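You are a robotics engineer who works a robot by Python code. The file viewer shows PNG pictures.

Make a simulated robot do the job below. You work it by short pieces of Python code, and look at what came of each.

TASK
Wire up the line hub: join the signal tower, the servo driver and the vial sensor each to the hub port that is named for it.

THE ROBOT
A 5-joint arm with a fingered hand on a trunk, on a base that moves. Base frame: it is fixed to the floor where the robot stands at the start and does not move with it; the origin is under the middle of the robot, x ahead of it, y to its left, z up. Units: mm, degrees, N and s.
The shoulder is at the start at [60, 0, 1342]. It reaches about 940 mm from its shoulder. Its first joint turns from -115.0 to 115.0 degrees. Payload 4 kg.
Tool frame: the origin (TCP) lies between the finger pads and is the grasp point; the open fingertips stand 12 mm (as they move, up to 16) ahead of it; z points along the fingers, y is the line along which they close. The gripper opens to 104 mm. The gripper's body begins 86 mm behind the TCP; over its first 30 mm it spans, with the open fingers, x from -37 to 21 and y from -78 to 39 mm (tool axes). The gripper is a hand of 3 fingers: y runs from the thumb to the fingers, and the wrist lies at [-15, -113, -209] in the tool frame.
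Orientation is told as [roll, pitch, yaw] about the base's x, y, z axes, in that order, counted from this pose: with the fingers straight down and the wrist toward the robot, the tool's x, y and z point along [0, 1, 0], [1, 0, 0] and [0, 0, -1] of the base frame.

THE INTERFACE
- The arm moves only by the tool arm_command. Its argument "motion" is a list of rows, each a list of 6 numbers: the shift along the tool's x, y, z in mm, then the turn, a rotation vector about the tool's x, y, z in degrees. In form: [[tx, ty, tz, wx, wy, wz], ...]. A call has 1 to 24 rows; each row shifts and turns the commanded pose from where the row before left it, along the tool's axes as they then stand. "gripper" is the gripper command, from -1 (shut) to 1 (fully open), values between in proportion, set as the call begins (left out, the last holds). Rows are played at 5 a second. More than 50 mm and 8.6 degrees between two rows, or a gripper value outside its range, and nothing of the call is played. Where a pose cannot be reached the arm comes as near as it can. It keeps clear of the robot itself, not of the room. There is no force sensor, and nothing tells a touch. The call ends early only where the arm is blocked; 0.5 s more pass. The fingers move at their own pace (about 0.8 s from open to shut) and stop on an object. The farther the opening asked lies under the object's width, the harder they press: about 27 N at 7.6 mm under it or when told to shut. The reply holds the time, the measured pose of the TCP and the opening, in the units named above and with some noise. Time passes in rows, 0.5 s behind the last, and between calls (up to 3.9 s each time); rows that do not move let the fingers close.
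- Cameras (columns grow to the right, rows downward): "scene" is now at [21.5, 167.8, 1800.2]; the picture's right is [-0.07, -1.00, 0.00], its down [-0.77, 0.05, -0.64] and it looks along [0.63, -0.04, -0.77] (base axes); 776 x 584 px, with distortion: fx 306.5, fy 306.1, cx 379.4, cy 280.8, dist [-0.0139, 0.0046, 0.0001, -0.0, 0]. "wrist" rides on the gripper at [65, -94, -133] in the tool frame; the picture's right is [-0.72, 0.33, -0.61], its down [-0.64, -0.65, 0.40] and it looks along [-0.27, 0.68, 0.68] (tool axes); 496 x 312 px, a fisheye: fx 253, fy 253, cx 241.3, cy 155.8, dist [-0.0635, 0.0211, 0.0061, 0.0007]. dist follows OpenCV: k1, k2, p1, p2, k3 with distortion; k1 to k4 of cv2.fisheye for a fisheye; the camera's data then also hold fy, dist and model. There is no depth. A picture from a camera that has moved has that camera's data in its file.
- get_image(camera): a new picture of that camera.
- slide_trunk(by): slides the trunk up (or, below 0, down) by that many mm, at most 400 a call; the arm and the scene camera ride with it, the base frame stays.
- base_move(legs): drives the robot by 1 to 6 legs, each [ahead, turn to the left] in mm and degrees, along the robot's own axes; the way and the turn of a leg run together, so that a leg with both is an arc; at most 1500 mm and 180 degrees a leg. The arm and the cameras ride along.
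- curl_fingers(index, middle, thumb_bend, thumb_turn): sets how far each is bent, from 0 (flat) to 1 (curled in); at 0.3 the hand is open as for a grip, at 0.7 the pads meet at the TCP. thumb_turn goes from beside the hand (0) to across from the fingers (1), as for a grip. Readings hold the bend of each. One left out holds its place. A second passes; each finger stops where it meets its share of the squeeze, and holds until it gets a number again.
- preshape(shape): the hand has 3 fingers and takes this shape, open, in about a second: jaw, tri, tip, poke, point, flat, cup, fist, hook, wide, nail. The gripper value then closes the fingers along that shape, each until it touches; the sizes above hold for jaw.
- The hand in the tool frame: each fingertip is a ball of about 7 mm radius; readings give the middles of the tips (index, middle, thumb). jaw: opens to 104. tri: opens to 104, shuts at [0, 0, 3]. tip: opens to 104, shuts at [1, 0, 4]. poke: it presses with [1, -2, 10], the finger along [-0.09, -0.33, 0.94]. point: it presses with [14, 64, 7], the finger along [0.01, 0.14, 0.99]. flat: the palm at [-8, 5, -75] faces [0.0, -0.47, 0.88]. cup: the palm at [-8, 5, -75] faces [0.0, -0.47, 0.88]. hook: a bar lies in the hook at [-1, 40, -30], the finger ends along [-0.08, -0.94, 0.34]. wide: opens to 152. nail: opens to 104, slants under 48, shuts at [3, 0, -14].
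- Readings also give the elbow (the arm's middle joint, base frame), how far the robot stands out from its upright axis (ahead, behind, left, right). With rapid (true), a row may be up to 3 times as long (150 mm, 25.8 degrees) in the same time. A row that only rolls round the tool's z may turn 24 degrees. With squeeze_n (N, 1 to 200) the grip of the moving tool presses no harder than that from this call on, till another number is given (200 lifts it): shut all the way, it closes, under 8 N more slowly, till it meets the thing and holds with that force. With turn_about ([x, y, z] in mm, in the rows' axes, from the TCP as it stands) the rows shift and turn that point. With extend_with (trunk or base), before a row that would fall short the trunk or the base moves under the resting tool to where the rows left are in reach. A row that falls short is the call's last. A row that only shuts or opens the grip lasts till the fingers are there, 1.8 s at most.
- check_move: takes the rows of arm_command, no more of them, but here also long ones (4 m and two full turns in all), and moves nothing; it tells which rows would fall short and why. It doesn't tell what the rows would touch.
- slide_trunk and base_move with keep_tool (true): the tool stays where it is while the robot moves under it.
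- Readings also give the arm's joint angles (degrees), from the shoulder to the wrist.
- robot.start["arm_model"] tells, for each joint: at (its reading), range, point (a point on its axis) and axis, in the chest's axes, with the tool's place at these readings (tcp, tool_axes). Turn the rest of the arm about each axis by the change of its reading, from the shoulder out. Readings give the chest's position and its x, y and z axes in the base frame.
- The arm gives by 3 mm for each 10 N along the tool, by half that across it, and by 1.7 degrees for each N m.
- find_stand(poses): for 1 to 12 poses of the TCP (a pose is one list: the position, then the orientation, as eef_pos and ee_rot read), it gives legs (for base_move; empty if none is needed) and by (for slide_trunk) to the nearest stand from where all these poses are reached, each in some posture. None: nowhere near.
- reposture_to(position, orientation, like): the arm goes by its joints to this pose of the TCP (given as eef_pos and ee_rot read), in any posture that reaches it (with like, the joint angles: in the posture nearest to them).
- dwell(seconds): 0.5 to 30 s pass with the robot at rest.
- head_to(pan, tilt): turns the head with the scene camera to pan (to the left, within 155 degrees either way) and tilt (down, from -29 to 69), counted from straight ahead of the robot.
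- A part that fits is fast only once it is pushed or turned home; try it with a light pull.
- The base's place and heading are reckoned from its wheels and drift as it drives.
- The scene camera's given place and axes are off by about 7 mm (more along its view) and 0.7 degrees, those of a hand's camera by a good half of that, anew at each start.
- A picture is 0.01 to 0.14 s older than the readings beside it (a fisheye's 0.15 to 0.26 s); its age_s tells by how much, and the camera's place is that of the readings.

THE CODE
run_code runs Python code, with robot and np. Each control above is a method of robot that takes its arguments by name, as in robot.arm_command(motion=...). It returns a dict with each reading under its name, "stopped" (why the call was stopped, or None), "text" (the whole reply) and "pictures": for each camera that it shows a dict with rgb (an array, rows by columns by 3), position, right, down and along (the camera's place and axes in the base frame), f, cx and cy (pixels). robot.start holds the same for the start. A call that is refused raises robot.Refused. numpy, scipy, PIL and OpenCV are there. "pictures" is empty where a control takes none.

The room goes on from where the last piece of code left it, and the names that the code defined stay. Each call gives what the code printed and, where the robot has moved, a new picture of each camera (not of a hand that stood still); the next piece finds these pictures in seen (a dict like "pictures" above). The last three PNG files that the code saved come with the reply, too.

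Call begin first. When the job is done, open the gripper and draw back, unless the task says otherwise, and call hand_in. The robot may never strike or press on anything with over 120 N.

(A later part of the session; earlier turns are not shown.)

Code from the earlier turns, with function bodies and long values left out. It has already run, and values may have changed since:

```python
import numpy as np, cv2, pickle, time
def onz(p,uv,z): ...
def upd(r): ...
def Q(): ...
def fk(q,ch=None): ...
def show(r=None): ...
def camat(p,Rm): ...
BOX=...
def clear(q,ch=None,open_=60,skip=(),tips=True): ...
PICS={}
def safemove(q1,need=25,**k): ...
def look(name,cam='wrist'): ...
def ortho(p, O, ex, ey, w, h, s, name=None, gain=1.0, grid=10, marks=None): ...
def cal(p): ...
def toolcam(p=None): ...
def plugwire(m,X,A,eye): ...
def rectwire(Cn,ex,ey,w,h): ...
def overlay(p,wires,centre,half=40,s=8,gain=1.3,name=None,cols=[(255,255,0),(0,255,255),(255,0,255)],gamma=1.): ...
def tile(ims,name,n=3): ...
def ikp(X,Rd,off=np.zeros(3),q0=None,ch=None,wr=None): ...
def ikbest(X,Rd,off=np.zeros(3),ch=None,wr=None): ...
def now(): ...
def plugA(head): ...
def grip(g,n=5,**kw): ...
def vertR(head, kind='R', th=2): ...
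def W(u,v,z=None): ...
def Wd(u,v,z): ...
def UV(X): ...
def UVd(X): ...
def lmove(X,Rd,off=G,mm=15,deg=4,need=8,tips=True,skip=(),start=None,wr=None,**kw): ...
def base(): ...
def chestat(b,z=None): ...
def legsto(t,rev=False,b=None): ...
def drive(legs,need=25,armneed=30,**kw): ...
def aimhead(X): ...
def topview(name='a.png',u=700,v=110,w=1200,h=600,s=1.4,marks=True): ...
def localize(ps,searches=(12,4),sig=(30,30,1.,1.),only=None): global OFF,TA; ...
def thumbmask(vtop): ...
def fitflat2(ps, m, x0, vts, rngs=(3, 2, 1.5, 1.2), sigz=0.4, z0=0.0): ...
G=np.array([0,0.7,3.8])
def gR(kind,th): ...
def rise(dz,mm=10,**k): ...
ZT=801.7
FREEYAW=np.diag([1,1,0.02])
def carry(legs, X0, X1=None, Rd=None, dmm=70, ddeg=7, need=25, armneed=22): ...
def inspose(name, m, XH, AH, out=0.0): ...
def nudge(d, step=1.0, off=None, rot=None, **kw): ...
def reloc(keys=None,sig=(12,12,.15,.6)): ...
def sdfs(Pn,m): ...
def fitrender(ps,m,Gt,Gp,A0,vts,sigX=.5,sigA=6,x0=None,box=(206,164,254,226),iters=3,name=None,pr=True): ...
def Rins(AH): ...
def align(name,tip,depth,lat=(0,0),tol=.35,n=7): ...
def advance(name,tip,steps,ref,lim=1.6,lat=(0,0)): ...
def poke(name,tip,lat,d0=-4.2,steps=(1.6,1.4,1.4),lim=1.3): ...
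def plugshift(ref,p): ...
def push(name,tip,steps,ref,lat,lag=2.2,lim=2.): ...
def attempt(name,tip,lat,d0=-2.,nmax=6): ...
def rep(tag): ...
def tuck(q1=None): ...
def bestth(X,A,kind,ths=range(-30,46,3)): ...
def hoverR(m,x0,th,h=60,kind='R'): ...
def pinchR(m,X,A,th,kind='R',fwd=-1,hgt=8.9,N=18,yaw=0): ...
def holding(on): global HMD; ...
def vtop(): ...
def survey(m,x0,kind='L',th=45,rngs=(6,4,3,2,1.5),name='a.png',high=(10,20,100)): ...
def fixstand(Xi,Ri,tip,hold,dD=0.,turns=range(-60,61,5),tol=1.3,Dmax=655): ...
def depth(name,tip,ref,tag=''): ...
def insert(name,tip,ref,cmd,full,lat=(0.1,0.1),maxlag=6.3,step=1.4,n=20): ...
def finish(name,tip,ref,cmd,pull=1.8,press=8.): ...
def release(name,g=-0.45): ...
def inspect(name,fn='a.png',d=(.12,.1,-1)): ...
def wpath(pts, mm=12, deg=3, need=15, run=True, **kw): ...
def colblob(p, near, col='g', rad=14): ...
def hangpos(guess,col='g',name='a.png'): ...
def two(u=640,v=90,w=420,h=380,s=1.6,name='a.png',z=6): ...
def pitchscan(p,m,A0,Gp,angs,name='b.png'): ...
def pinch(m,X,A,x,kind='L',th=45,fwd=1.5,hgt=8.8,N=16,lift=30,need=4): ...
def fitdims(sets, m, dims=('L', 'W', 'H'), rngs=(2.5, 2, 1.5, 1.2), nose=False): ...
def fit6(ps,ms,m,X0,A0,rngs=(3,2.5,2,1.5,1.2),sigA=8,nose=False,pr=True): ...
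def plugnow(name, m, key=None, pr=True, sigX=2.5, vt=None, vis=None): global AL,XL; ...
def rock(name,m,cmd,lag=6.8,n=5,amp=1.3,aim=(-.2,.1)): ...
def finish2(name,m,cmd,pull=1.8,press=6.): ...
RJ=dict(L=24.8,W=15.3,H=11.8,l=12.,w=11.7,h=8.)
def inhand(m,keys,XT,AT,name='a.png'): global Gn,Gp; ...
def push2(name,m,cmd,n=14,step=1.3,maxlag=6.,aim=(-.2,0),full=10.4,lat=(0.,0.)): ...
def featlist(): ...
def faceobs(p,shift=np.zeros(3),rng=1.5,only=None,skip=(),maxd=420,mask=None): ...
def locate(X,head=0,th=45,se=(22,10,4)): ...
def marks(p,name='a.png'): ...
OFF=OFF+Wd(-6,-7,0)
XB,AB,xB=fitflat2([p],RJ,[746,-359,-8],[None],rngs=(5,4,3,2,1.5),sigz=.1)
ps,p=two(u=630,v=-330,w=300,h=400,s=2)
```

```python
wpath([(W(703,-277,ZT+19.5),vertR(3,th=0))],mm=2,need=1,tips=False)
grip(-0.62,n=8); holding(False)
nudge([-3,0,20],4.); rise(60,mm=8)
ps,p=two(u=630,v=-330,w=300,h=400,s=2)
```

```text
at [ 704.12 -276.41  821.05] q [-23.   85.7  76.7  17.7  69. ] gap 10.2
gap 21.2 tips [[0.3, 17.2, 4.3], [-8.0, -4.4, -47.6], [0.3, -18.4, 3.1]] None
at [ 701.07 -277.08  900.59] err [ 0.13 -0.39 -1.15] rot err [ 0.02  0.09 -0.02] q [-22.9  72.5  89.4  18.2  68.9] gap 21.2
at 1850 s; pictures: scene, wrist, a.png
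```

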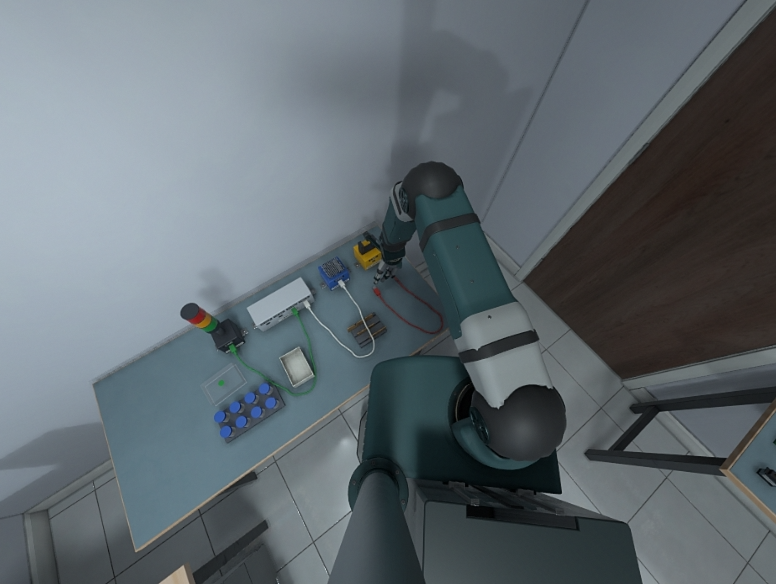

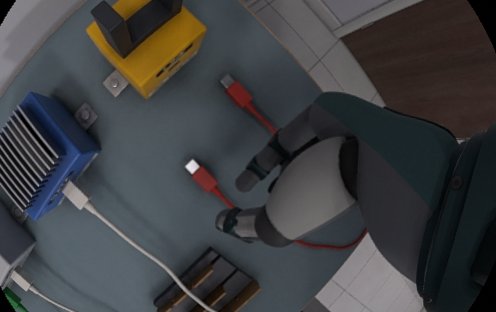

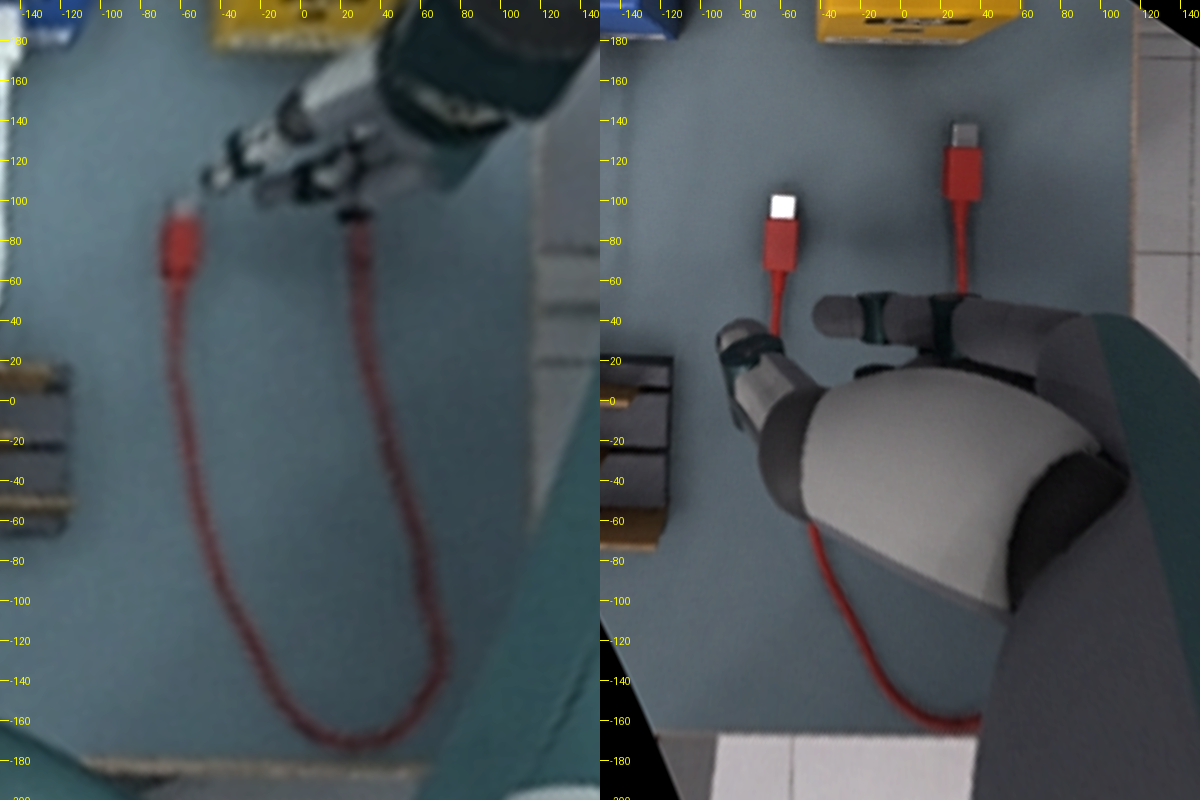

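```python
BOX['rwall']=(-3000,2000,-1500,-1320,2000)
rise(130,mm=20); grip(-0.13)
tuck(45)
drive([[-125.,0.]])
drive(legsto((100,-640),rev=True))
drive(legsto((205,-926,100),rev=True))
aimhead(W(700,-300)); show()
p=topview('a.png',u=700,v=-200,w=600,h=600,s=1.4)
```

```text
at [ 701.2  -277.29 1030.46] err [ 0.   -0.9  -0.06] rot err [-0.02 -0.09 -0.03] q [-22.9  53.  101.3  25.7  69. ] gap 21.2
gap 44.4 tips [[-0.4, 30.2, 3.9], [-8.0, -4.4, -47.6], [-0.2, -31.9, 3.4]] None
safemove lift 0 clear 128.5
legs [[-125.0, 0.0]] base clear 121 arm clear 483.7
base [ 88.73 -37.65 -41.27] wanted [ 94.52 -37.58 -41.17] None
legs [[0.0, 132.3], [-602.5, 0.0]] base clear 75 arm clear 151.8
base [ 138.64 -633.24   94.53] wanted [ 100.   -640.     91.07] None
legs [[0.0, 8.2], [-300.2, 0.0], [0.0, -2.8]] base clear 82 arm clear 374.4
base [ 203.38 -926.71   99.33] wanted [ 205. -926.  100.] None
t 1874.9 P [564.9, -279.7, 1236.0] rot [0.0, 1.8, 65.4] gap 44.4 q [ 45.1  30.3 104.5  10.1  -0.2] base [356.8, -877.3, 110.2] chest [351.7, -874.7, 1397.8] stopped None
at 1875 s; pictures: scene, wrist, a.png
```

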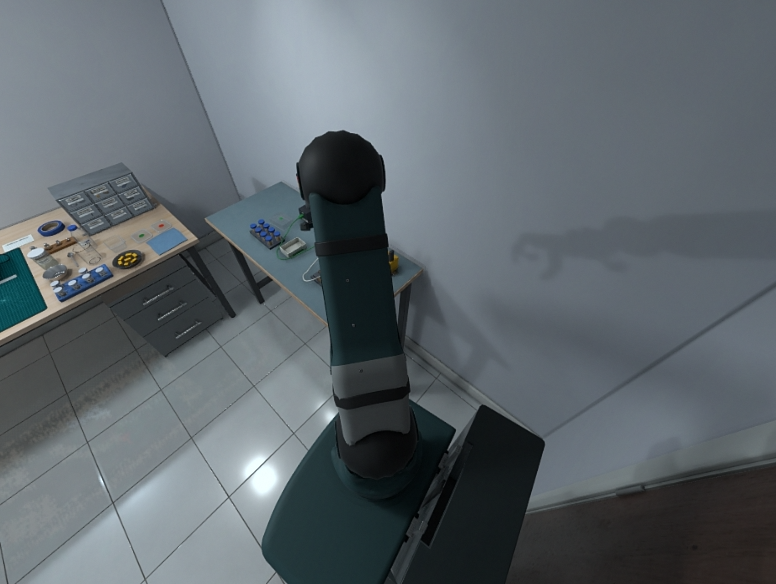

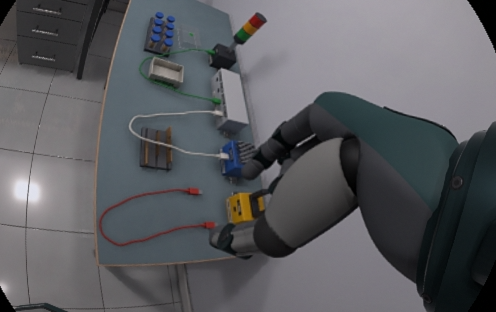

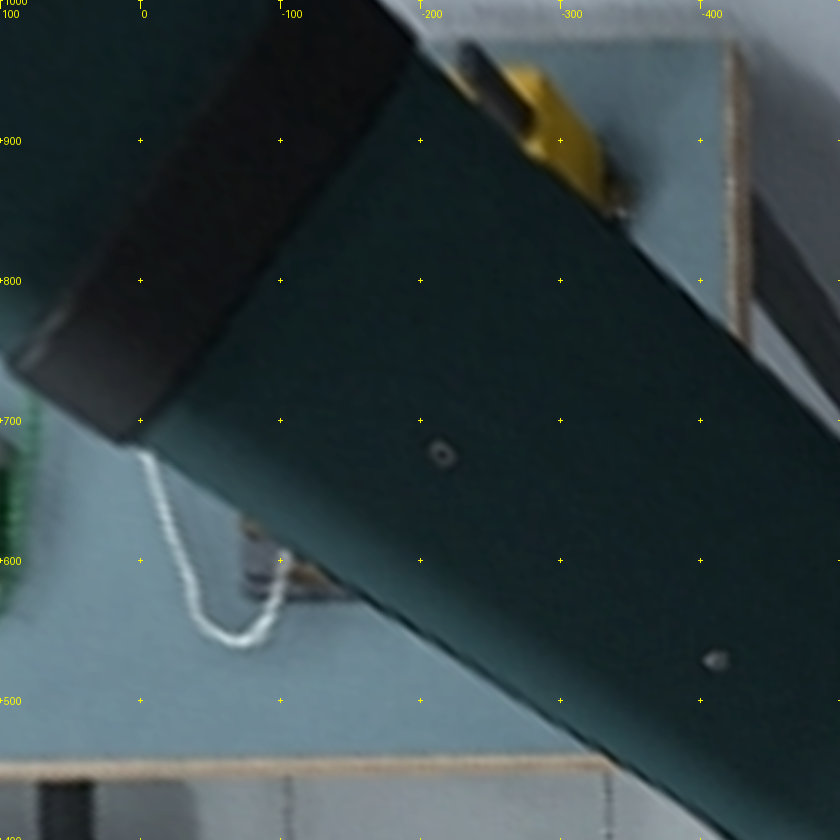

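```python
p=cal(look('tmp'))
obs=[(colblob(p,(217,100),'g',6),(783,17,843)),(colblob(p,(193,190),'r',8),(708,-270,ZT+9)),(colblob(p,(208,226),'r',8),(743,-361,ZT+9))]
d=np.array([UV(onz(p,px,k[2])[0])-k for px,k in obs]); print(d)
OFF=OFF+Wd(*d.mean(0)[:2],0); print(base())
q=ikbest(W(720,-330,ZT+170),plugA(0)@gR('L',45),G,chestat(base(),1170),wr=FREEYAW)[0]; print(q)
safemove(q,need=30,open_=32)
print(min(clear(Q(),chestat(base(),z),open_=32)[0] for z in np.linspace(1398,1170,8)))
upd(robot.slide_trunk(by=-228))
p=cal(look('loc')); localize([p],searches=(16,8,4),sig=(15,15,.15,1.)); reloc(['loc']); print(base()); show()
```

```text
[[ 8.66 31.33 -0.  ]
 [ 1.84 31.43 -0.  ]
 [ 6.13 33.02 -0.  ]]
[ 197.83 -958.63   99.33]
[ 50.97  55.27  75.29  -7.12 -57.93]
safemove lift 0 clear 241.8
90.4
localize du,dv,dz,dyaw [ 0.84 -0.09  0.   -0.01] feat [['sensor.port']] res px 0.0 TA 10.86 OFF [-17.33  27.03   0.  ]
localize du,dv,dz,dyaw [ 0.  0.  0. -0.] feat [['sensor.port']] res px 0.0 TA 10.86 OFF [-17.33  27.03   0.  ]
localize2 du,dv,dz,dyaw [ 1.55 -0.31  0.03  0.98] sd [0.78 0.53 0.15 0.13] n [181] med [0.15] TA 11.84 OFF [-20.27  12.05   0.03]
[ 186.65 -947.78   98.36]
t 1881.9 P [745.5, -164.9, 974.3] rot [-45.1, -1.3, 102.0] gap 44.4 q [ 51.   55.2  75.4  -7.4 -57.9] base [356.8, -877.3, 110.2] chest [352.1, -874.9, 1170.4] stopped None
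at 1882 s; pictures: scene, wrist
```

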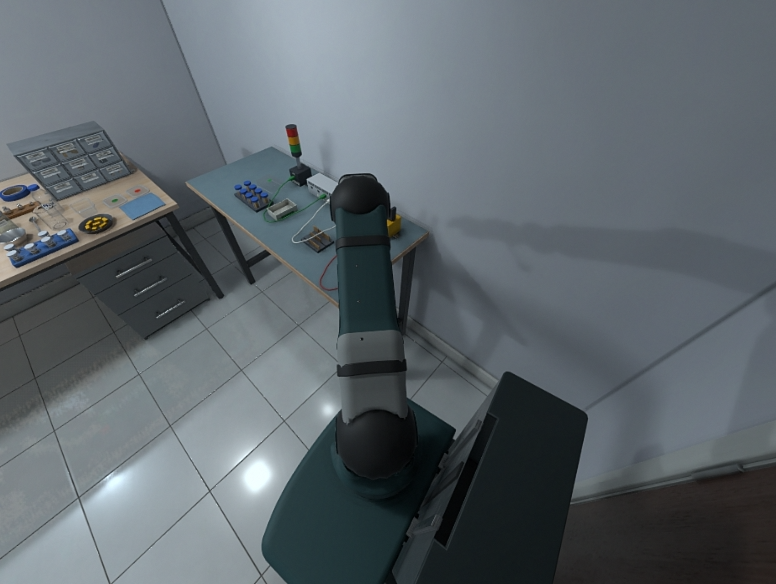

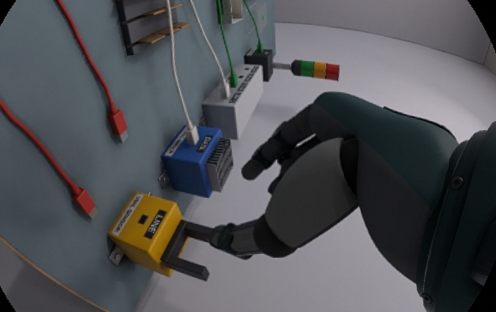

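```python
lmove(W(650,-380,ZT+190),now()[1],off=G,wr=FREEYAW,need=20)
drive([[0.,-22.],[30.,0.]])
locate(W(720,-330,ZT+150),0,se=(10,4))
X1,A1,x1=survey(RJ,[743,-361,-2.5],th=45,high=(-5,15,90))
ps=[cal(PICS[k]) for k in ['s0','s1']]
X6,A6,sh=fit6(ps,[None,thumbmask(vtop())],RJ,X1,A1)
```

```text
at [ 649.92 -380.01  991.09] err [-0.08 -0.01 -0.61] rot err [-0.08  0.12  1.05] q [ 49.9  42.1  97.9 -16.6 -57.9] gap 44.4
legs [[0.0, -22.0], [30.0, 0.0]] base clear 84 arm clear 91.1
base [ 190.7  -916.24   76.36] wanted [ 193.72 -918.62   76.36] None
safemove lift 0 clear 49.0
localize du,dv,dz,dyaw [ 3.33 -4.44  0.   -0.02] feat [['sensor.port']] res px 0.0 TA 11.82 OFF [-16.03   8.62   0.03]
localize du,dv,dz,dyaw [ 0. -0.  0. -0.] feat [['sensor.port']] res px 0.0 TA 11.82 OFF [-16.03   8.62   0.03]
localize2 du,dv,dz,dyaw [-1.04 -0.4   0.03 -0.32] sd [0.77 0.52 0.15 0.13] n [183] med [0.15] TA 11.5 OFF [-15.53  13.     0.06]
[ 191.3  -915.08   76.7 ]
safemove lift 0 clear 60.7
fit u,v,head,dz [ 743.1  -358.13   -0.54   -0.  ] n [111] med 0.23
at [ 741.9  -358.7   836.11] err [-1.2  -0.57 -1.48] rot err [ 0.06 -0.19 -3.42] q [ 32.3  66.5  80.3 -23.5 -58.1] gap 44.7
fit u,v,head,dz [ 745.33 -357.12   -1.11   -1.91] n [111, 107] med 0.16
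drive [-77.78 621.97] rot err [-0.78 -1.17 -1.97]
at [ 746.33 -356.64] h 3.43 roll,pitch,yaw [-1.2  -2.48 -3.42] med 0.08 cost 49
at 1892 s; pictures: scene, wrist, a.png
```

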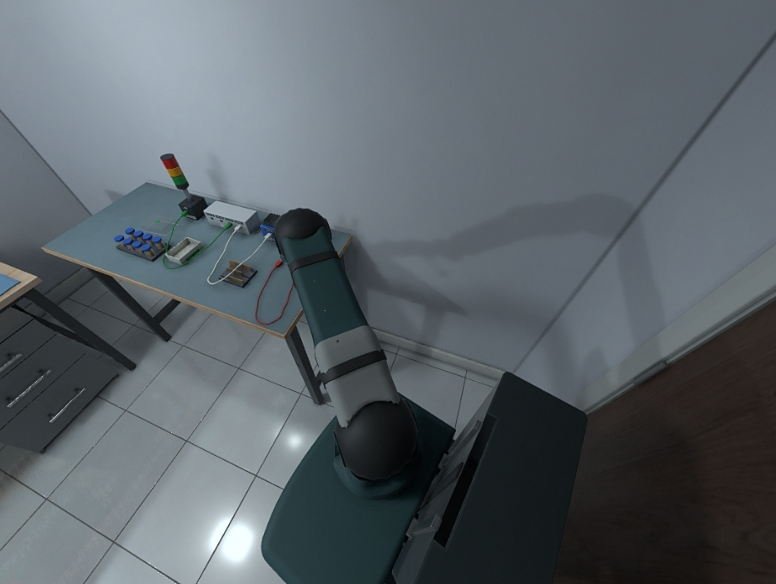

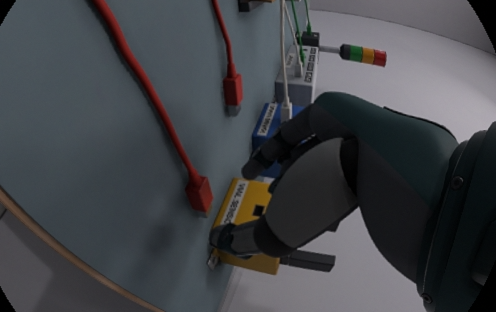

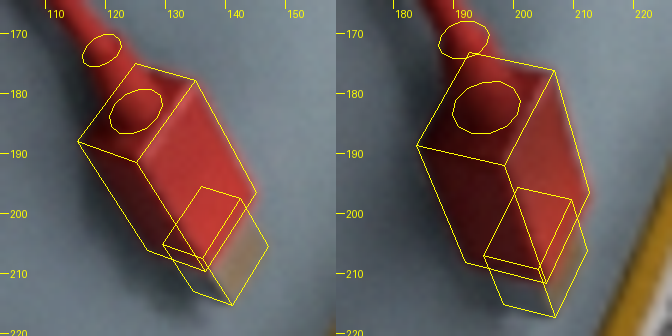

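```python
X1,A1,x1=fitflat2(ps,RJ,x1,[None,vtop()],rngs=(2,1.5),sigz=.02,z0=-.6)
XT,AT,g=pinch(RJ,X1,A1,x1,th=45,hgt=8.6,fwd=0.3,N=20)
lmove(W(725,-355,ZT+55),now()[1],off=G,wr=FREEYAW,mm=6,need=5); look('j4'); look('j5')
XH,AH,xh=inhand(RJ,['p5','p6','j4','j5'],XT,AT)
name='sensor'; Xi,Ri,tip=inspose(name,RJ,XH,AH,0); print(UVd(ikp(Xi,Ri,tip)[2]),UVd(ikp(Xi,Ri,tip,wr=FREEYAW)[2]),ikp(Xi,Ri,tip)[0])
```

```text
fit u,v,head,dz [ 743.7  -358.23   -0.25   -0.6 ] n [110, 97] med 0.23
at [ 744.74 -357.29  811.7 ] err [ 0.74  0.94 -0.  ] rot err [-0.03 -0.16  0.02] q [ 32.4  70.3  77.2 -24.1 -58.1] gap 44.7
pinch in plug axes [0.71 1.27 5.62]
pinch in plug axes [ 0.17 -0.14  2.77]
gap 24.0 tips [[0.0, 18.2, 4.4], [-8.8, -3.7, -47.4], [0.1, -20.1, 2.8]] None
gap 12.7 tips [[1.0, 11.7, 3.9], [-8.7, -3.1, -57.1], [0.8, -13.8, 1.7]] None
frozen gap 9.7 [1.0, 11.7, 3.9] [0.8, -13.8, 1.7]
at [ 744.68 -357.98  838.86] err [ 0.34  0.74 -0.04] rot err [-0.1   0.   -0.05] q [ 32.4  66.4  79.9 -23.  -58.1] gap 9.7
at [ 723.84 -356.14  856.89] err [-1.16 -1.14  0.19] rot err [0.04 0.44 1.12] q [ 31.2  62.4  84.8 -23.6 -57.8] gap 9.7
tips [ 1.  11.7  3.9] [  0.8 -13.8   1.7] grip point [-1.25 -1.83  2.8 ]
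pivot [-0.55  1.17  0.44] roll,pitch,yaw [-0.17 -0.12 -1.29] nose shift [-0.55  0.58  0.5 ] rms [3.0, 4.0, 4.3, 4.2]
pivot [-0.54  1.16  0.44] roll,pitch,yaw [-0.12 -0.12 -1.3 ] nose shift [-0.54  0.58  0.49] rms [3.0, 4.0, 4.3, 4.2]
in hand [-0.14  0.03  2.47] tip [26.38  1.26 -5.01]
[-0.64 -0.62 -1.28] [-0.  -0.  -1.9] [ 32.57  73.57  62.55 -12.79 -58.9 ]
at 1905 s; pictures: scene, wrist, a.png
```

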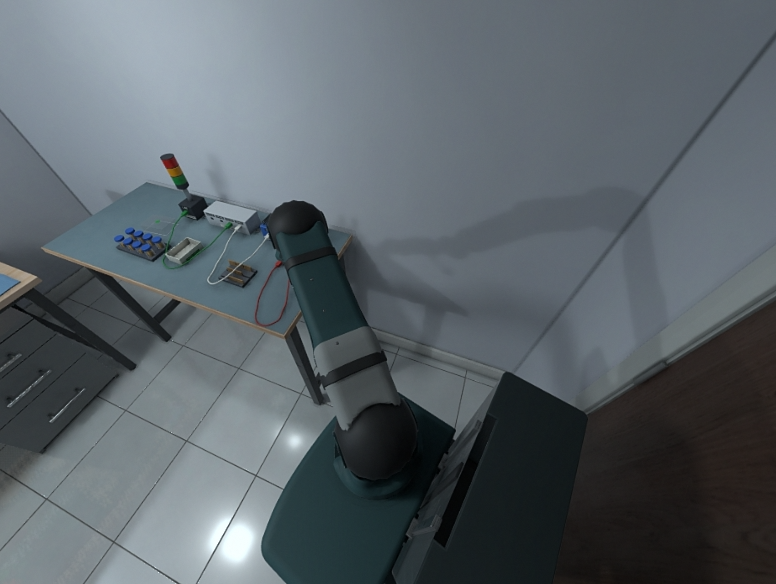

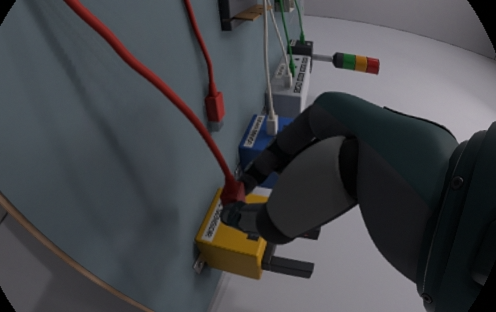

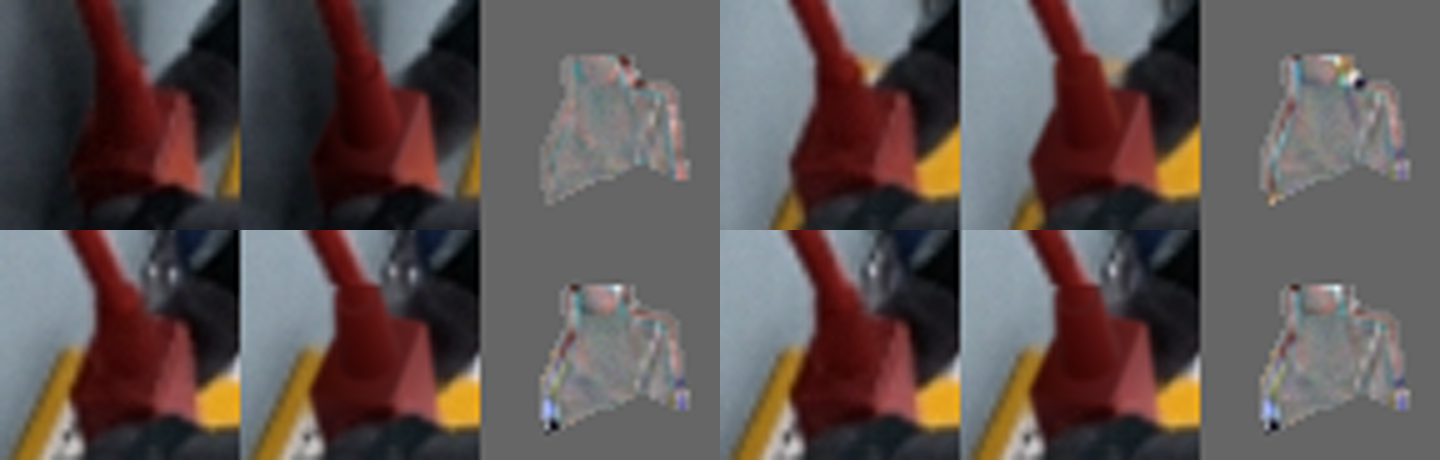

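```python
carry([[0.,-26.]],W(725,-355,ZT+60),armneed=20,ddeg=7)
print(UVd(ikp(Xi,Ri,tip,wr=FREEYAW)[2]))
lmove(Xi+Wd(-35,-5,35),Ri,off=tip,mm=6,need=8); look('i1')
lmove(Xi+Wd(-20,0,8),Ri,off=tip,mm=5,need=4); look('i2')
reloc(['i1','i2'])
XH,AH,xh=inhand(RJ,['j5','i1','i2'],XT,AT,'b.png')
Xi,Ri,tip=inspose(name,RJ,XH,AH,0); print(UVd(ikp(Xi,Ri,tip)[2]),base(),clear(ikp(Xi+Wd(12,0,0),Ri,tip)[0],open_=14,tips=False))
p=cal(PICS['i2']); X=p['tp']+p['tR']@XH; A=p['tR']@AH
overlay(p,[plugwire(RJ,X,A,p['position']),rectwire(Xi,Wd(0,1,0),np.array([0,0,1.]),13.1,9)],X,half=60,s=7,gain=1.5,gamma=.8,name='a.png')
```

```text
base clear 95 pieces 4
last q [  6.38  60.19  88.84 -25.37 -57.76]
base [ 191.4  -920.61   50.7 ] wanted [ 191.3  -915.08   50.7 ] pinch [ 755.82 -393.73  866.74] gap 9.6
[-0.   -0.   -0.08]
at [ 774.91 -327.47  874.28] err [ 0.37  0.64 -0.72] rot err [0.27 0.41 1.19] q [  3.2  63.3  78.  -17.9 -57.3] gap 9.6
at [ 788.59 -323.14  848.69] err [-0.95 -0.03  0.69] rot err [0.67 0.35 0.51] q [  3.7  68.6  72.1 -17.6 -57. ] gap 9.6
localize du,dv,dz,dyaw [ 3.66  0.09 -0.03 -0.15] feat [['hSERVO.lab'], ['hSERVO.lab', 'servo.name']] res px 0.22 TA 11.34 OFF [-11.27  16.16   0.03]
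localize2 du,dv,dz,dyaw [-1.04 -0.86  0.03  0.01] sd [0.58 0.34 0.15 0.11] n [135, 102] med [0.11, 0.09] TA 11.35 OFF [-12.18  14.91   0.07]
tips [ 1.  11.7  3.9] [  0.3 -12.4   2. ] grip point [-0.94 -1.15  2.88]
pivot [-0.67  0.53  0.34] roll,pitch,yaw [-0.14 -0.25 -1.14] nose shift [-0.66  0.01  0.45] rms [4.3, 3.4, 4.6]
pivot [-0.62  0.53  0.33] roll,pitch,yaw [-0.15 -0.35 -1.35] nose shift [-0.61 -0.07  0.49] rms [4.3, 3.4, 4.6]
in hand [-0.16 -0.21  2.43] tip [26.3   1.3  -5.01]
[-0.1 -0.1 -0.2] [ 190.1  -921.38   50.95] (np.float64(16.7), 'sensor', 8)
at 1921 s; pictures: scene, wrist, b.png, a.png
```

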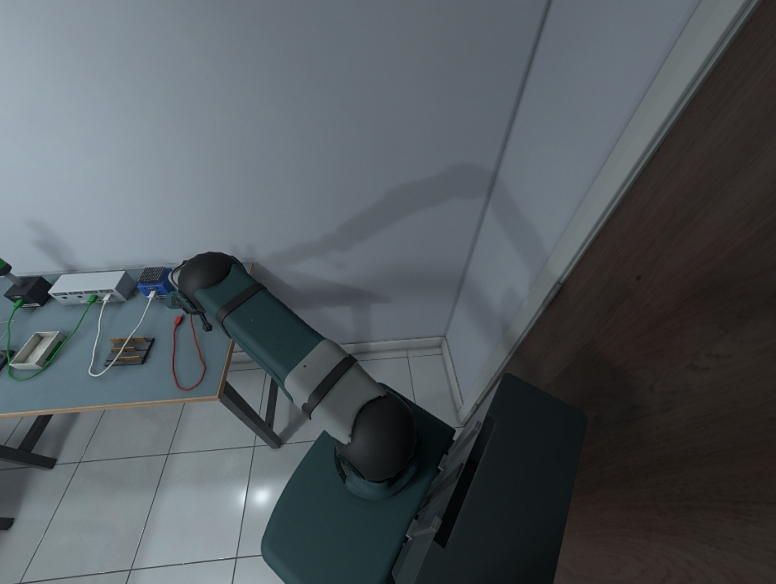

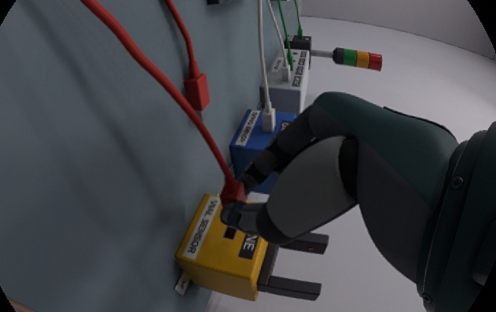

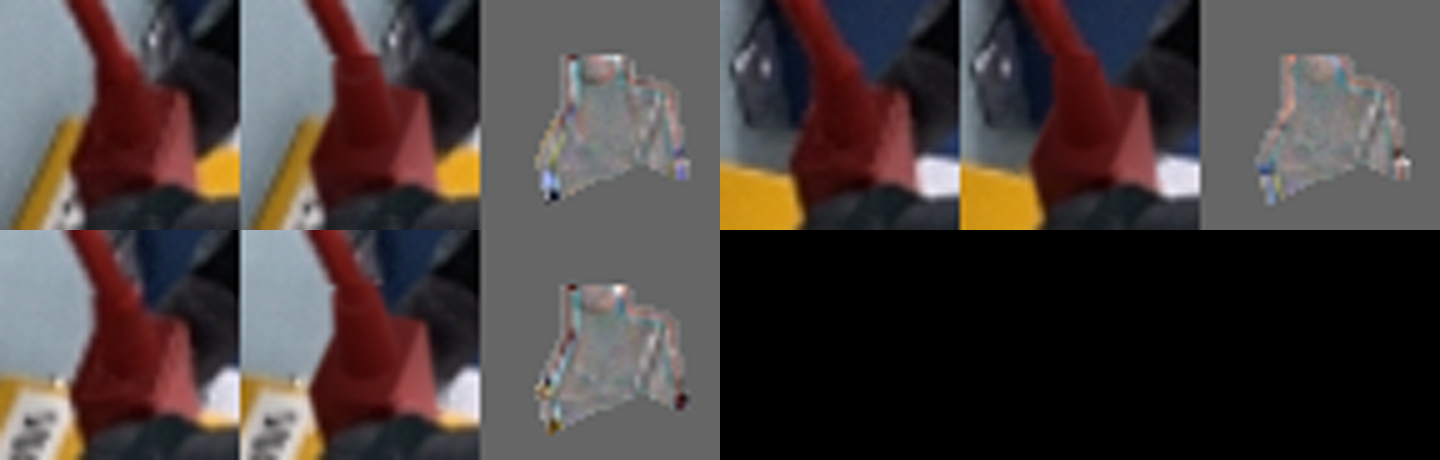

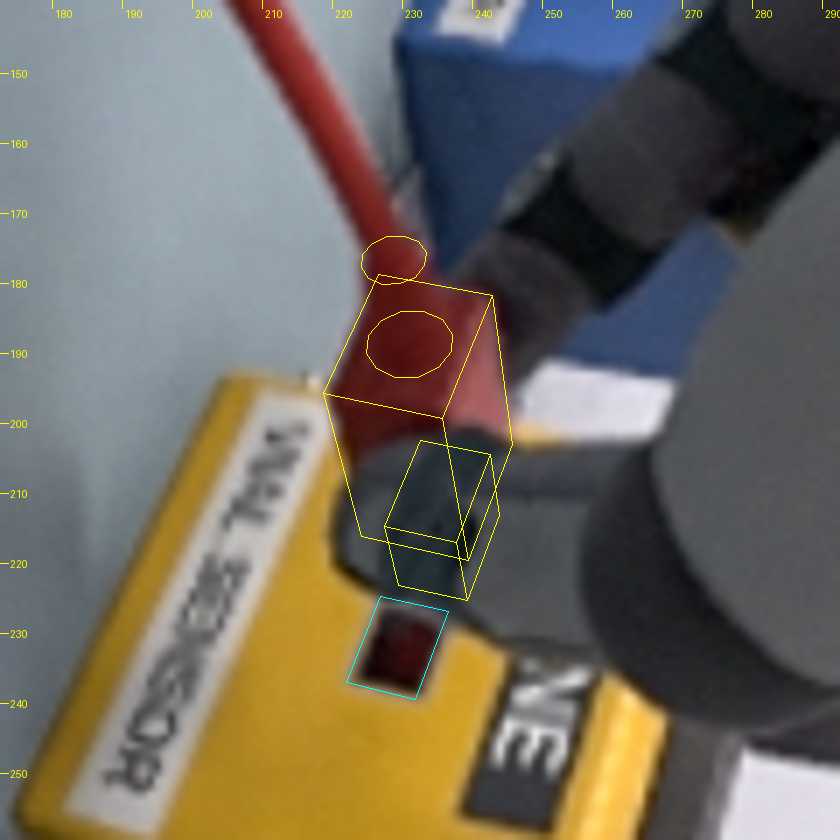

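```python
lmove(Xi+Wd(-9,0,0),Ri,off=tip,mm=3,tips=False,need=4)
e,ref=align(name,tip,-2.,lat=(0.,0.))
REF0=ref; XL,AL=XH,AH
cmd,t=push2(name,RJ,e[0])
tile([overlay(toolcam(p),[],G,half=40,s=7,gain=1.6,gamma=.8) for p in (ref,PICS['adv'])],'a.png')
```

```text
at [ 800.74 -322.72  839.02] err [ 0.19  0.38 -0.98] rot err [ 0.08  0.13 -0.04] q [  4.5  71.3  67.6 -15.4 -57.4] gap 9.6
aligned in 2 [-2.11  0.05  0.11]
cmd -0.8 nose [-1.9  1.2 -0.8] rear [-38.7   0.   -0.3] rpy [0.3 0.8 1.9] hand [-1.4  0.  -0.1] thumb [-0.1 -0. ] gap 9.6
cmd 0.5 nose [-1.1  1.5 -1.3] rear [-37.9  -0.4  -0.2] rpy [1.2 1.7 3. ] hand [-0.1 -0.4 -0.1] thumb [-0.1 -0.2] gap 9.4
cmd 1.8 nose [-0.7  1.8 -1.6] rear [-37.4  -0.3   0.2] rpy [2.  2.9 3.1] hand [ 0.9 -0.3  0.3] thumb [-0.4 -0.4] gap 9.4
cmd 3.1 nose [-0.8  1.2 -1.6] rear [-37.5  -0.5   0.9] rpy [2.4 4.  2.5] hand [ 1.5 -0.2  0.7] thumb [-0.6 -0.4] gap 9.4
cmd 4.4 nose [ 0.3  2.5 -2. ] rear [-36.3  -0.8   0.5] rpy [2.5 4.1 4.9] hand [3.5 0.3 0.2] thumb [-0.8 -0.5] gap 9.4
cmd 5.7 nose [ 0.7  0.7 -1.2] rear [-36.   -1.3   0.3] rpy [1.6 2.5 3.2] hand [ 4.  -0.3  0.1] thumb [-0.8 -0.6] gap 9.4
cmd 7.0 nose [ 1.9  0.8 -0.9] rear [-34.9  -0.4   0.7] rpy [1.3 2.5 1.7] hand [4.6 0.1 0.5] thumb [-1.  -0.8] gap 9.4
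cmd 8.3 nose [ 2.7 -0.5  0.5] rear [-34.1  -0.1   0.5] rpy [-0.1 -0.  -0.6] hand [5.3 0.2 0.3] thumb [-1.2 -1.1] gap 9.4
cmd 9.6 nose [ 3.1 -2.5  1.5] rear [-33.6   0.6   0.3] rpy [-0.1 -1.9 -4.8] hand [6.2 0.5 0.5] thumb [-1.7 -1.5] gap 9.4
cmd 10.9 nose [ 3.4 -2.9  1.6] rear [-33.2   0.9   0.5] rpy [-0.6 -1.8 -5.9] hand [6.9 0.7 0.6] thumb [-1.9 -1.7] gap 9.3
cmd 12.2 nose [ 3.9 -2.8  1.6] rear [-32.6   1.   -0.1] rpy [-0.8 -2.7 -5.9] hand [7.4 0.4 0.3] thumb [-2. -2.] gap 9.3
cmd 13.5 nose [ 4.1 -2.6  1.5] rear [-32.5   0.9  -0. ] rpy [-0.4 -2.4 -5.4] hand [7.9 0.2 0.2] thumb [-2.  -2.1] gap 9.3
cmd 14.8 nose [ 4.6 -2.3  1.3] rear [-32.1   1.   -0.3] rpy [-0.4 -2.4 -5.1] hand [8.5 0.2 0. ] thumb [-2.  -2.1] gap 9.3
cmd 14.8 nose [ 5.5 -2.7  1.2] rear [-31.2  -0.1   0.4] rpy [ 0.  -1.3 -4. ] hand [ 9.7 -0.7  0.6] thumb [-1.9 -2. ] gap 9.4
at 1943 s; pictures: scene, wrist, a.png
```

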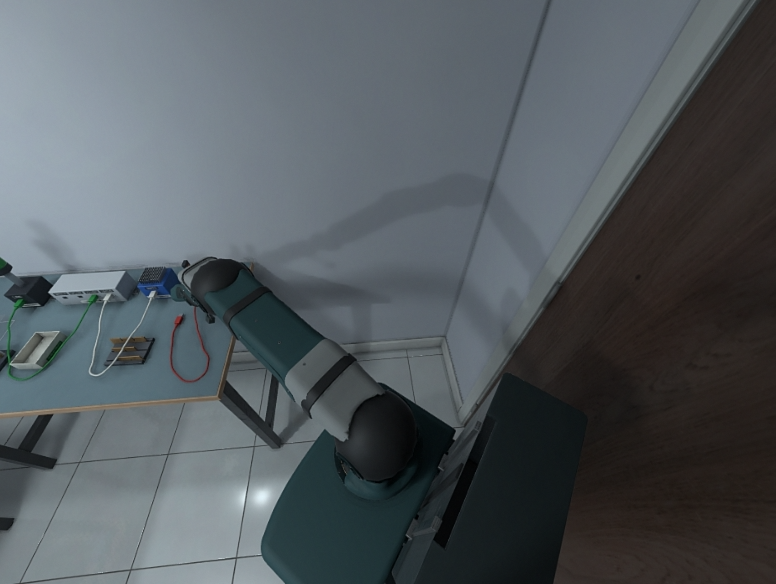

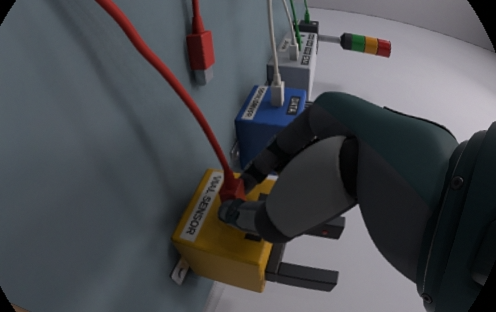

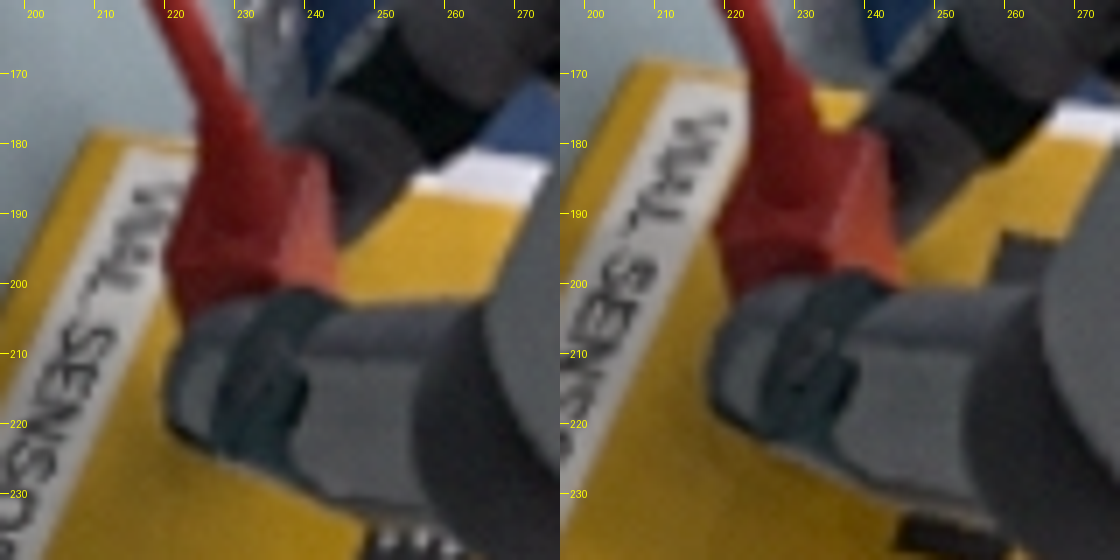

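```python
cmd,t=rock(name,RJ,cmd,lag=7.,amp=1.2,n=7,aim=(-.6,.1))
overlay(toolcam(PICS['adv']),[],G,half=40,s=7,gain=1.6,gamma=.8,name='a.png')
```

```text
cmd 16.6 nose [ 7.  -0.2 -0.3] rear [-29.7  -1.6   0.5] rpy [2.4 1.4 2.2] hand [11.8 -1.1  0.3] thumb [-1.4 -1.7] gap 9.6
cmd 18.8 nose [ 7.6  1.  -0.5] rear [-29.1  -1.7   0.7] rpy [2.8 1.9 4. ] hand [12.4 -1.   0.4] thumb [-1.8 -1.3] gap 9.6
cmd 19.4 nose [ 7.8  1.7 -0.7] rear [-28.8  -1.6   0.7] rpy [3.2 2.3 5. ] hand [12.8 -0.8  0.4] thumb [-2. -1.] gap 9.6
cmd 19.8 nose [ 8.4  2.  -0.9] rear [-28.2  -1.4   0.4] rpy [3.8 2.3 5.2] hand [13.4 -0.5  0.1] thumb [-2.2 -0.9] gap 9.6
cmd 20.4 nose [ 9.2  1.4 -0.7] rear [-27.5  -0.6   0.1] rpy [4.  1.3 3.1] hand [14.3 -0.   0. ] thumb [-2.7 -0.8] gap 9.6
cmd 21.3 nose [ 9.6  1.6 -0.6] rear [-27.2  -0.2  -0.1] rpy [3.7 0.9 2.7] hand [15.1  0.2 -0.1] thumb [-3.  -0.9] gap 9.6
cmd 22.1 nose [10.   1.2 -0.2] rear [-26.8   0.1  -0. ] rpy [3.5 0.3 1.7] hand [15.7  0.  -0.1] thumb [-3.  -1.1] gap 9.6
at 1972 s; pictures: scene, wrist, a.png
```

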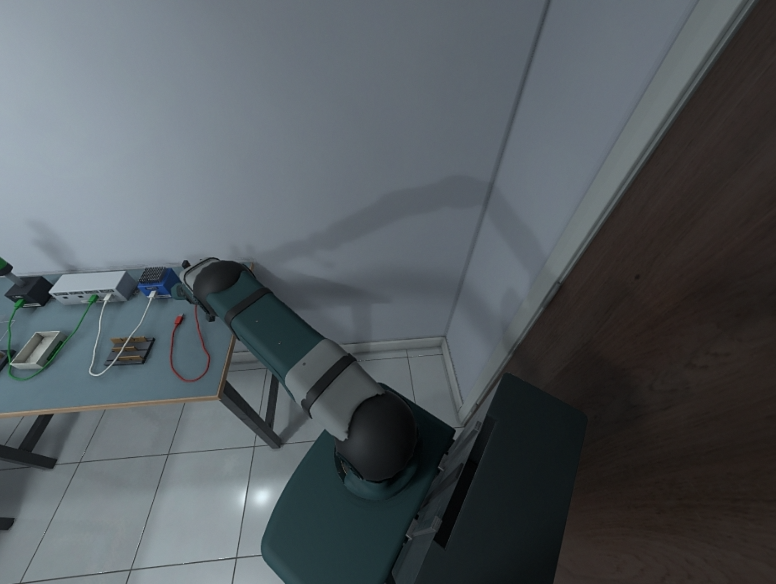

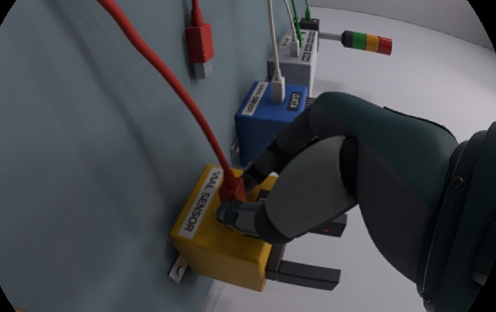

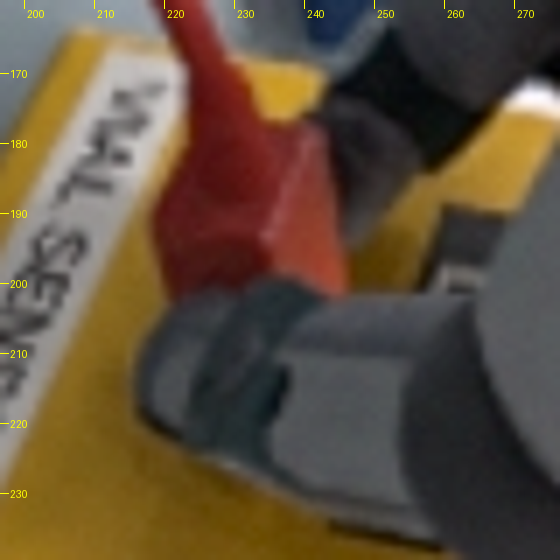

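```python
cmd,t=rock(name,RJ,cmd,lag=7.2,amp=1.2,n=3,aim=(0.1,0.))
finish2(name,RJ,cmd,pull=2.8)
release(name,g=-0.5)
BOX['rplug']=(772,809,-332,-314,45)
q,dp,de=ikbest(W(738,-345,ZT+95),vertR(0,th=0),G); print(q,dp,de,clear(q,open_=26))
```

```text
cmd 22.9 nose [ 9.7  1.5 -0.3] rear [-27.   -0.1   0.1] rpy [3.5 0.6 2.5] hand [15.6  0.1 -0. ] thumb [-3.1 -0.9] gap 9.6
cmd 22.9 nose [ 9.7  1.5 -0.2] rear [-27.    0.    0.1] rpy [3.9 0.6 2.2] hand [15.6  0.2  0.1] thumb [-3.1 -0.9] gap 9.6
unload 15.6 nose [ 9.4  1.8 -0.6] rear [-27.3  -0.3  -0. ] rpy [4.6 1.  3.1] hand [14.7  0.6 -0.5] thumb [-2.4 -0. ] gap 9.7
unload 14.7 nose [ 9.   1.9 -0.6] rear [-27.7  -0.6   0.1] rpy [4.4 1.3 3.9] hand [14.4  0.6 -0.6] thumb [-2.2  0.1] gap 9.7
pull 11.6 nose [ 8.3  1.4 -0.6] rear [-28.4  -0.8  -0.2] rpy [3.2 0.7 3.4] hand [13.4  0.5 -1.1] thumb [-1.4  0.4] gap 9.3
press nose [ 8.9  1.2 -0.1] rear [-27.8  -0.4  -0.1] rpy [1.5 0.  2.5] hand [15.3  0.3 -0.4] thumb [-2.7 -0.3] gap 9.2
rest nose [ 8.8  1.  -0.1] rear [-27.9  -0.4  -0.2] rpy [ 2.5 -0.1  2.2] hand [14.4  0.7 -0.8] thumb [-2.1  0.3] gap 9.2
gap 25.1 tips [[0.4, 19.9, 3.6], [-8.9, -3.7, -47.0], [0.1, -21.0, 2.4]] None
at [ 790.93 -319.97  918.9 ] err [0.72 0.85 0.31] rot err [-0.  0. -0.] q [  5.2  63.1  69.5  -9.1 -57.8] gap 24.5
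[  6.69  82.64  19.88  77.49 134.36] 7.345978298349368e-11 [ 0.  0. -0.] (np.float64(51.2), 'rplug', 0)
at 1995 s; pictures: scene, wrist
```

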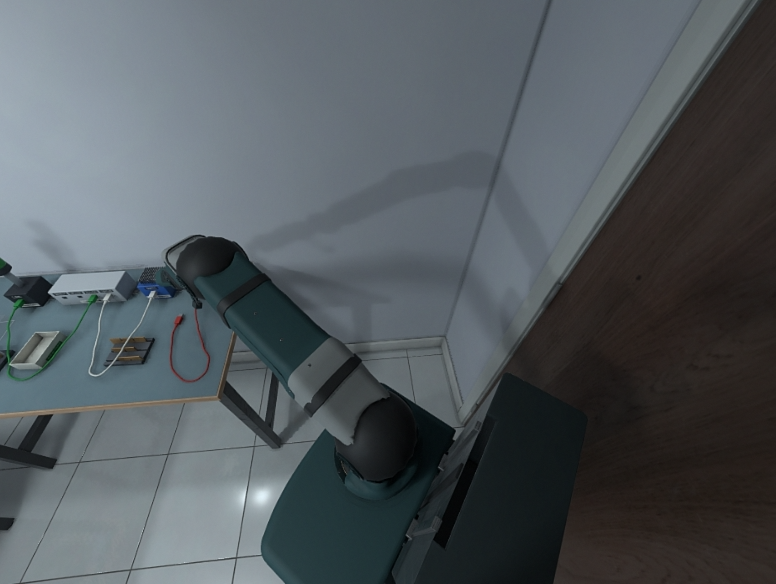

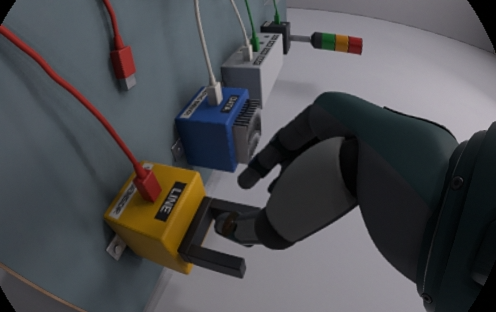

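```python
src_='''
def sideview(v,vs,z=75,name='a.png',u=739,head=0):
    q,dp,de=ikbest(W(u,v,ZT+z),vertR(head,th=0),G); print(q,round(dp,1),clear(q,open_=26),UV(camat(*fk(q))['position']))
    safemove(q,need=22,open_=26); p=cal(look('side'))
    tile([ortho(p,W(797,v_,846),Wd(0,-1,0),Wd(1,0,0),56,56,8,gain=1.6,grid=4) for v_ in vs],name); return p
'''
open('lib46.py','w').write(src_); exec(src_)
p=sideview(-375,[-323.1,-173.7])
```

```text
[  8.57  74.18  39.88  65.94 132.48] 0.0 (np.float64(52.1), 'table', 0) [ 804.   -381.69 1042.94]
safemove lift 0 clear 8.7
at 2004 s; pictures: scene, wrist, a.png
```

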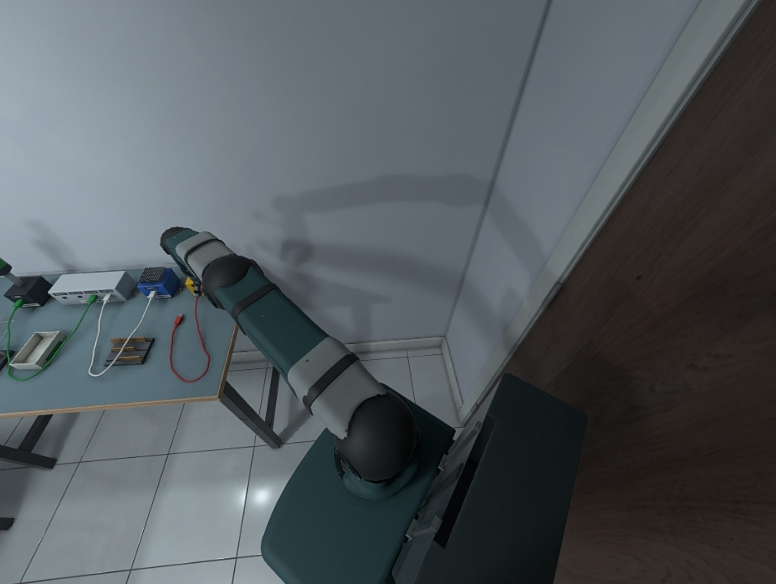

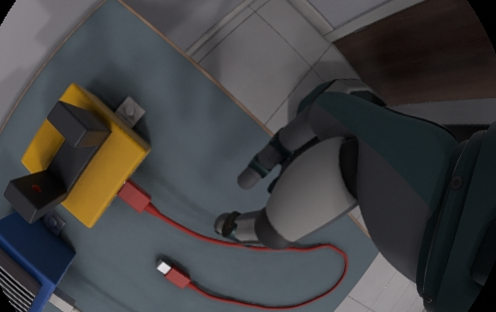

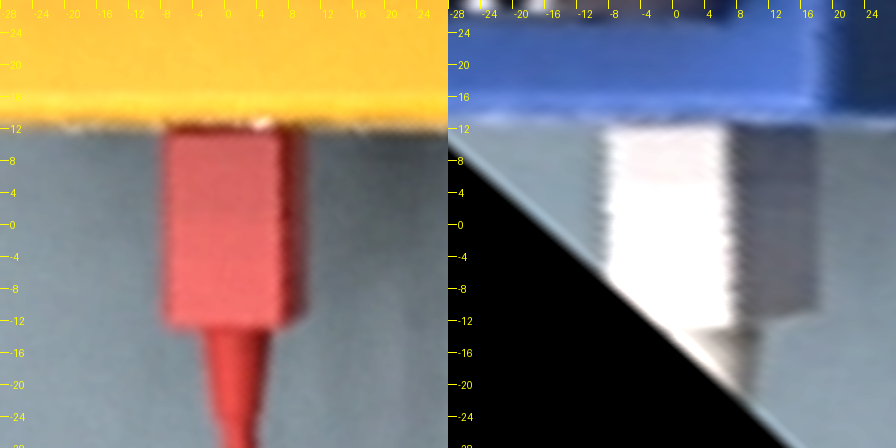

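```python
BOX['rleg']=(700,772,-345,-315,36)
rise(110,mm=20); grip(-0.13)
q=ikbest(W(640,-380,ZT+260),plugA(0)@gR('L',45),G,wr=FREEYAW)[0]; safemove(q,need=30,open_=32)
drive(legsto((125,-848,93)))
aimhead(W(700,-200))
locate(W(730,-300,ZT+150),0,se=(14,4))
X1,A1,x1=survey(RJ,[708,-268,-4],th=45,high=(-5,15,90),rngs=(8,6,4,3,2,1.5))
ps=[cal(PICS[k]) for k in ['s0','s1']]
X6,A6,sh=fit6(ps,[None,thumbmask(vtop())],RJ,X1,A1)
print(clear(ikp(X1+[0,0,2.7],A1@gR('L',45),G,wr=FREEYAW)[0],open_=30,skip=('table',)))
```

```text
at [ 737.1  -377.24  987.34] err [-2.91 -1.71 -1.16] rot err [-0. -0.  0.] q [  8.6  64.2  41.1  74.9 132.4] gap 24.5
gap 42.1 tips [[0.1, 30.0, 5.0], [-8.9, -3.7, -47.0], [-0.4, -31.5, 2.5]] None
safemove lift 0 clear 81.2
legs [[0.0, 80.6], [98.0, 0.0], [0.0, -38.5]] base clear 86 arm clear 206.8
base [ 122.93 -840.88   93.05] wanted [ 125. -848.   93.] None
safemove lift 0 clear 72.2
localize du,dv,dz,dyaw [ 0.68 -3.69 -0.02 -0.33] feat [['hSERVO.lab', 'sensor.lab']] res px 0.1 TA 11.02 OFF [-9.53 16.47  0.05]
localize du,dv,dz,dyaw [-0.02  0.   -0.01 -0.01] feat [['hSERVO.lab', 'sensor.lab']] res px 0.09 TA 11.01 OFF [-9.5  16.67  0.04]
localize2 du,dv,dz,dyaw [-0.43 -0.17  0.04  0.11] sd [0.66 0.48 0.15 0.13] n [156] med [0.12] TA 11.11 OFF [-10.29  14.82   0.07]
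[ 124.62 -839.9    93.39]
safemove lift 0 clear 58.7
fit u,v,head,dz [ 708.64 -268.61   -3.39   -0.  ] n [111] med 0.24
Traceback (most recent call last):
  File "code193", line 7, in <module>
    X1,A1,x1=survey(RJ,[708,-268,-4],th=45,high=(-5,15,90),rngs=(8,6,4,3,2,1.5))
             ~~~~~~^^^^^^^^^^^^^^^^^^^^^^^^^^^^^^^^^^^^^^^^^^^^^^^^^^^^^^^^^^^^^
RuntimeError: clearance (np.float64(4.2), 'rleg', 16)
at 2030 s; pictures: scene, wrist
```

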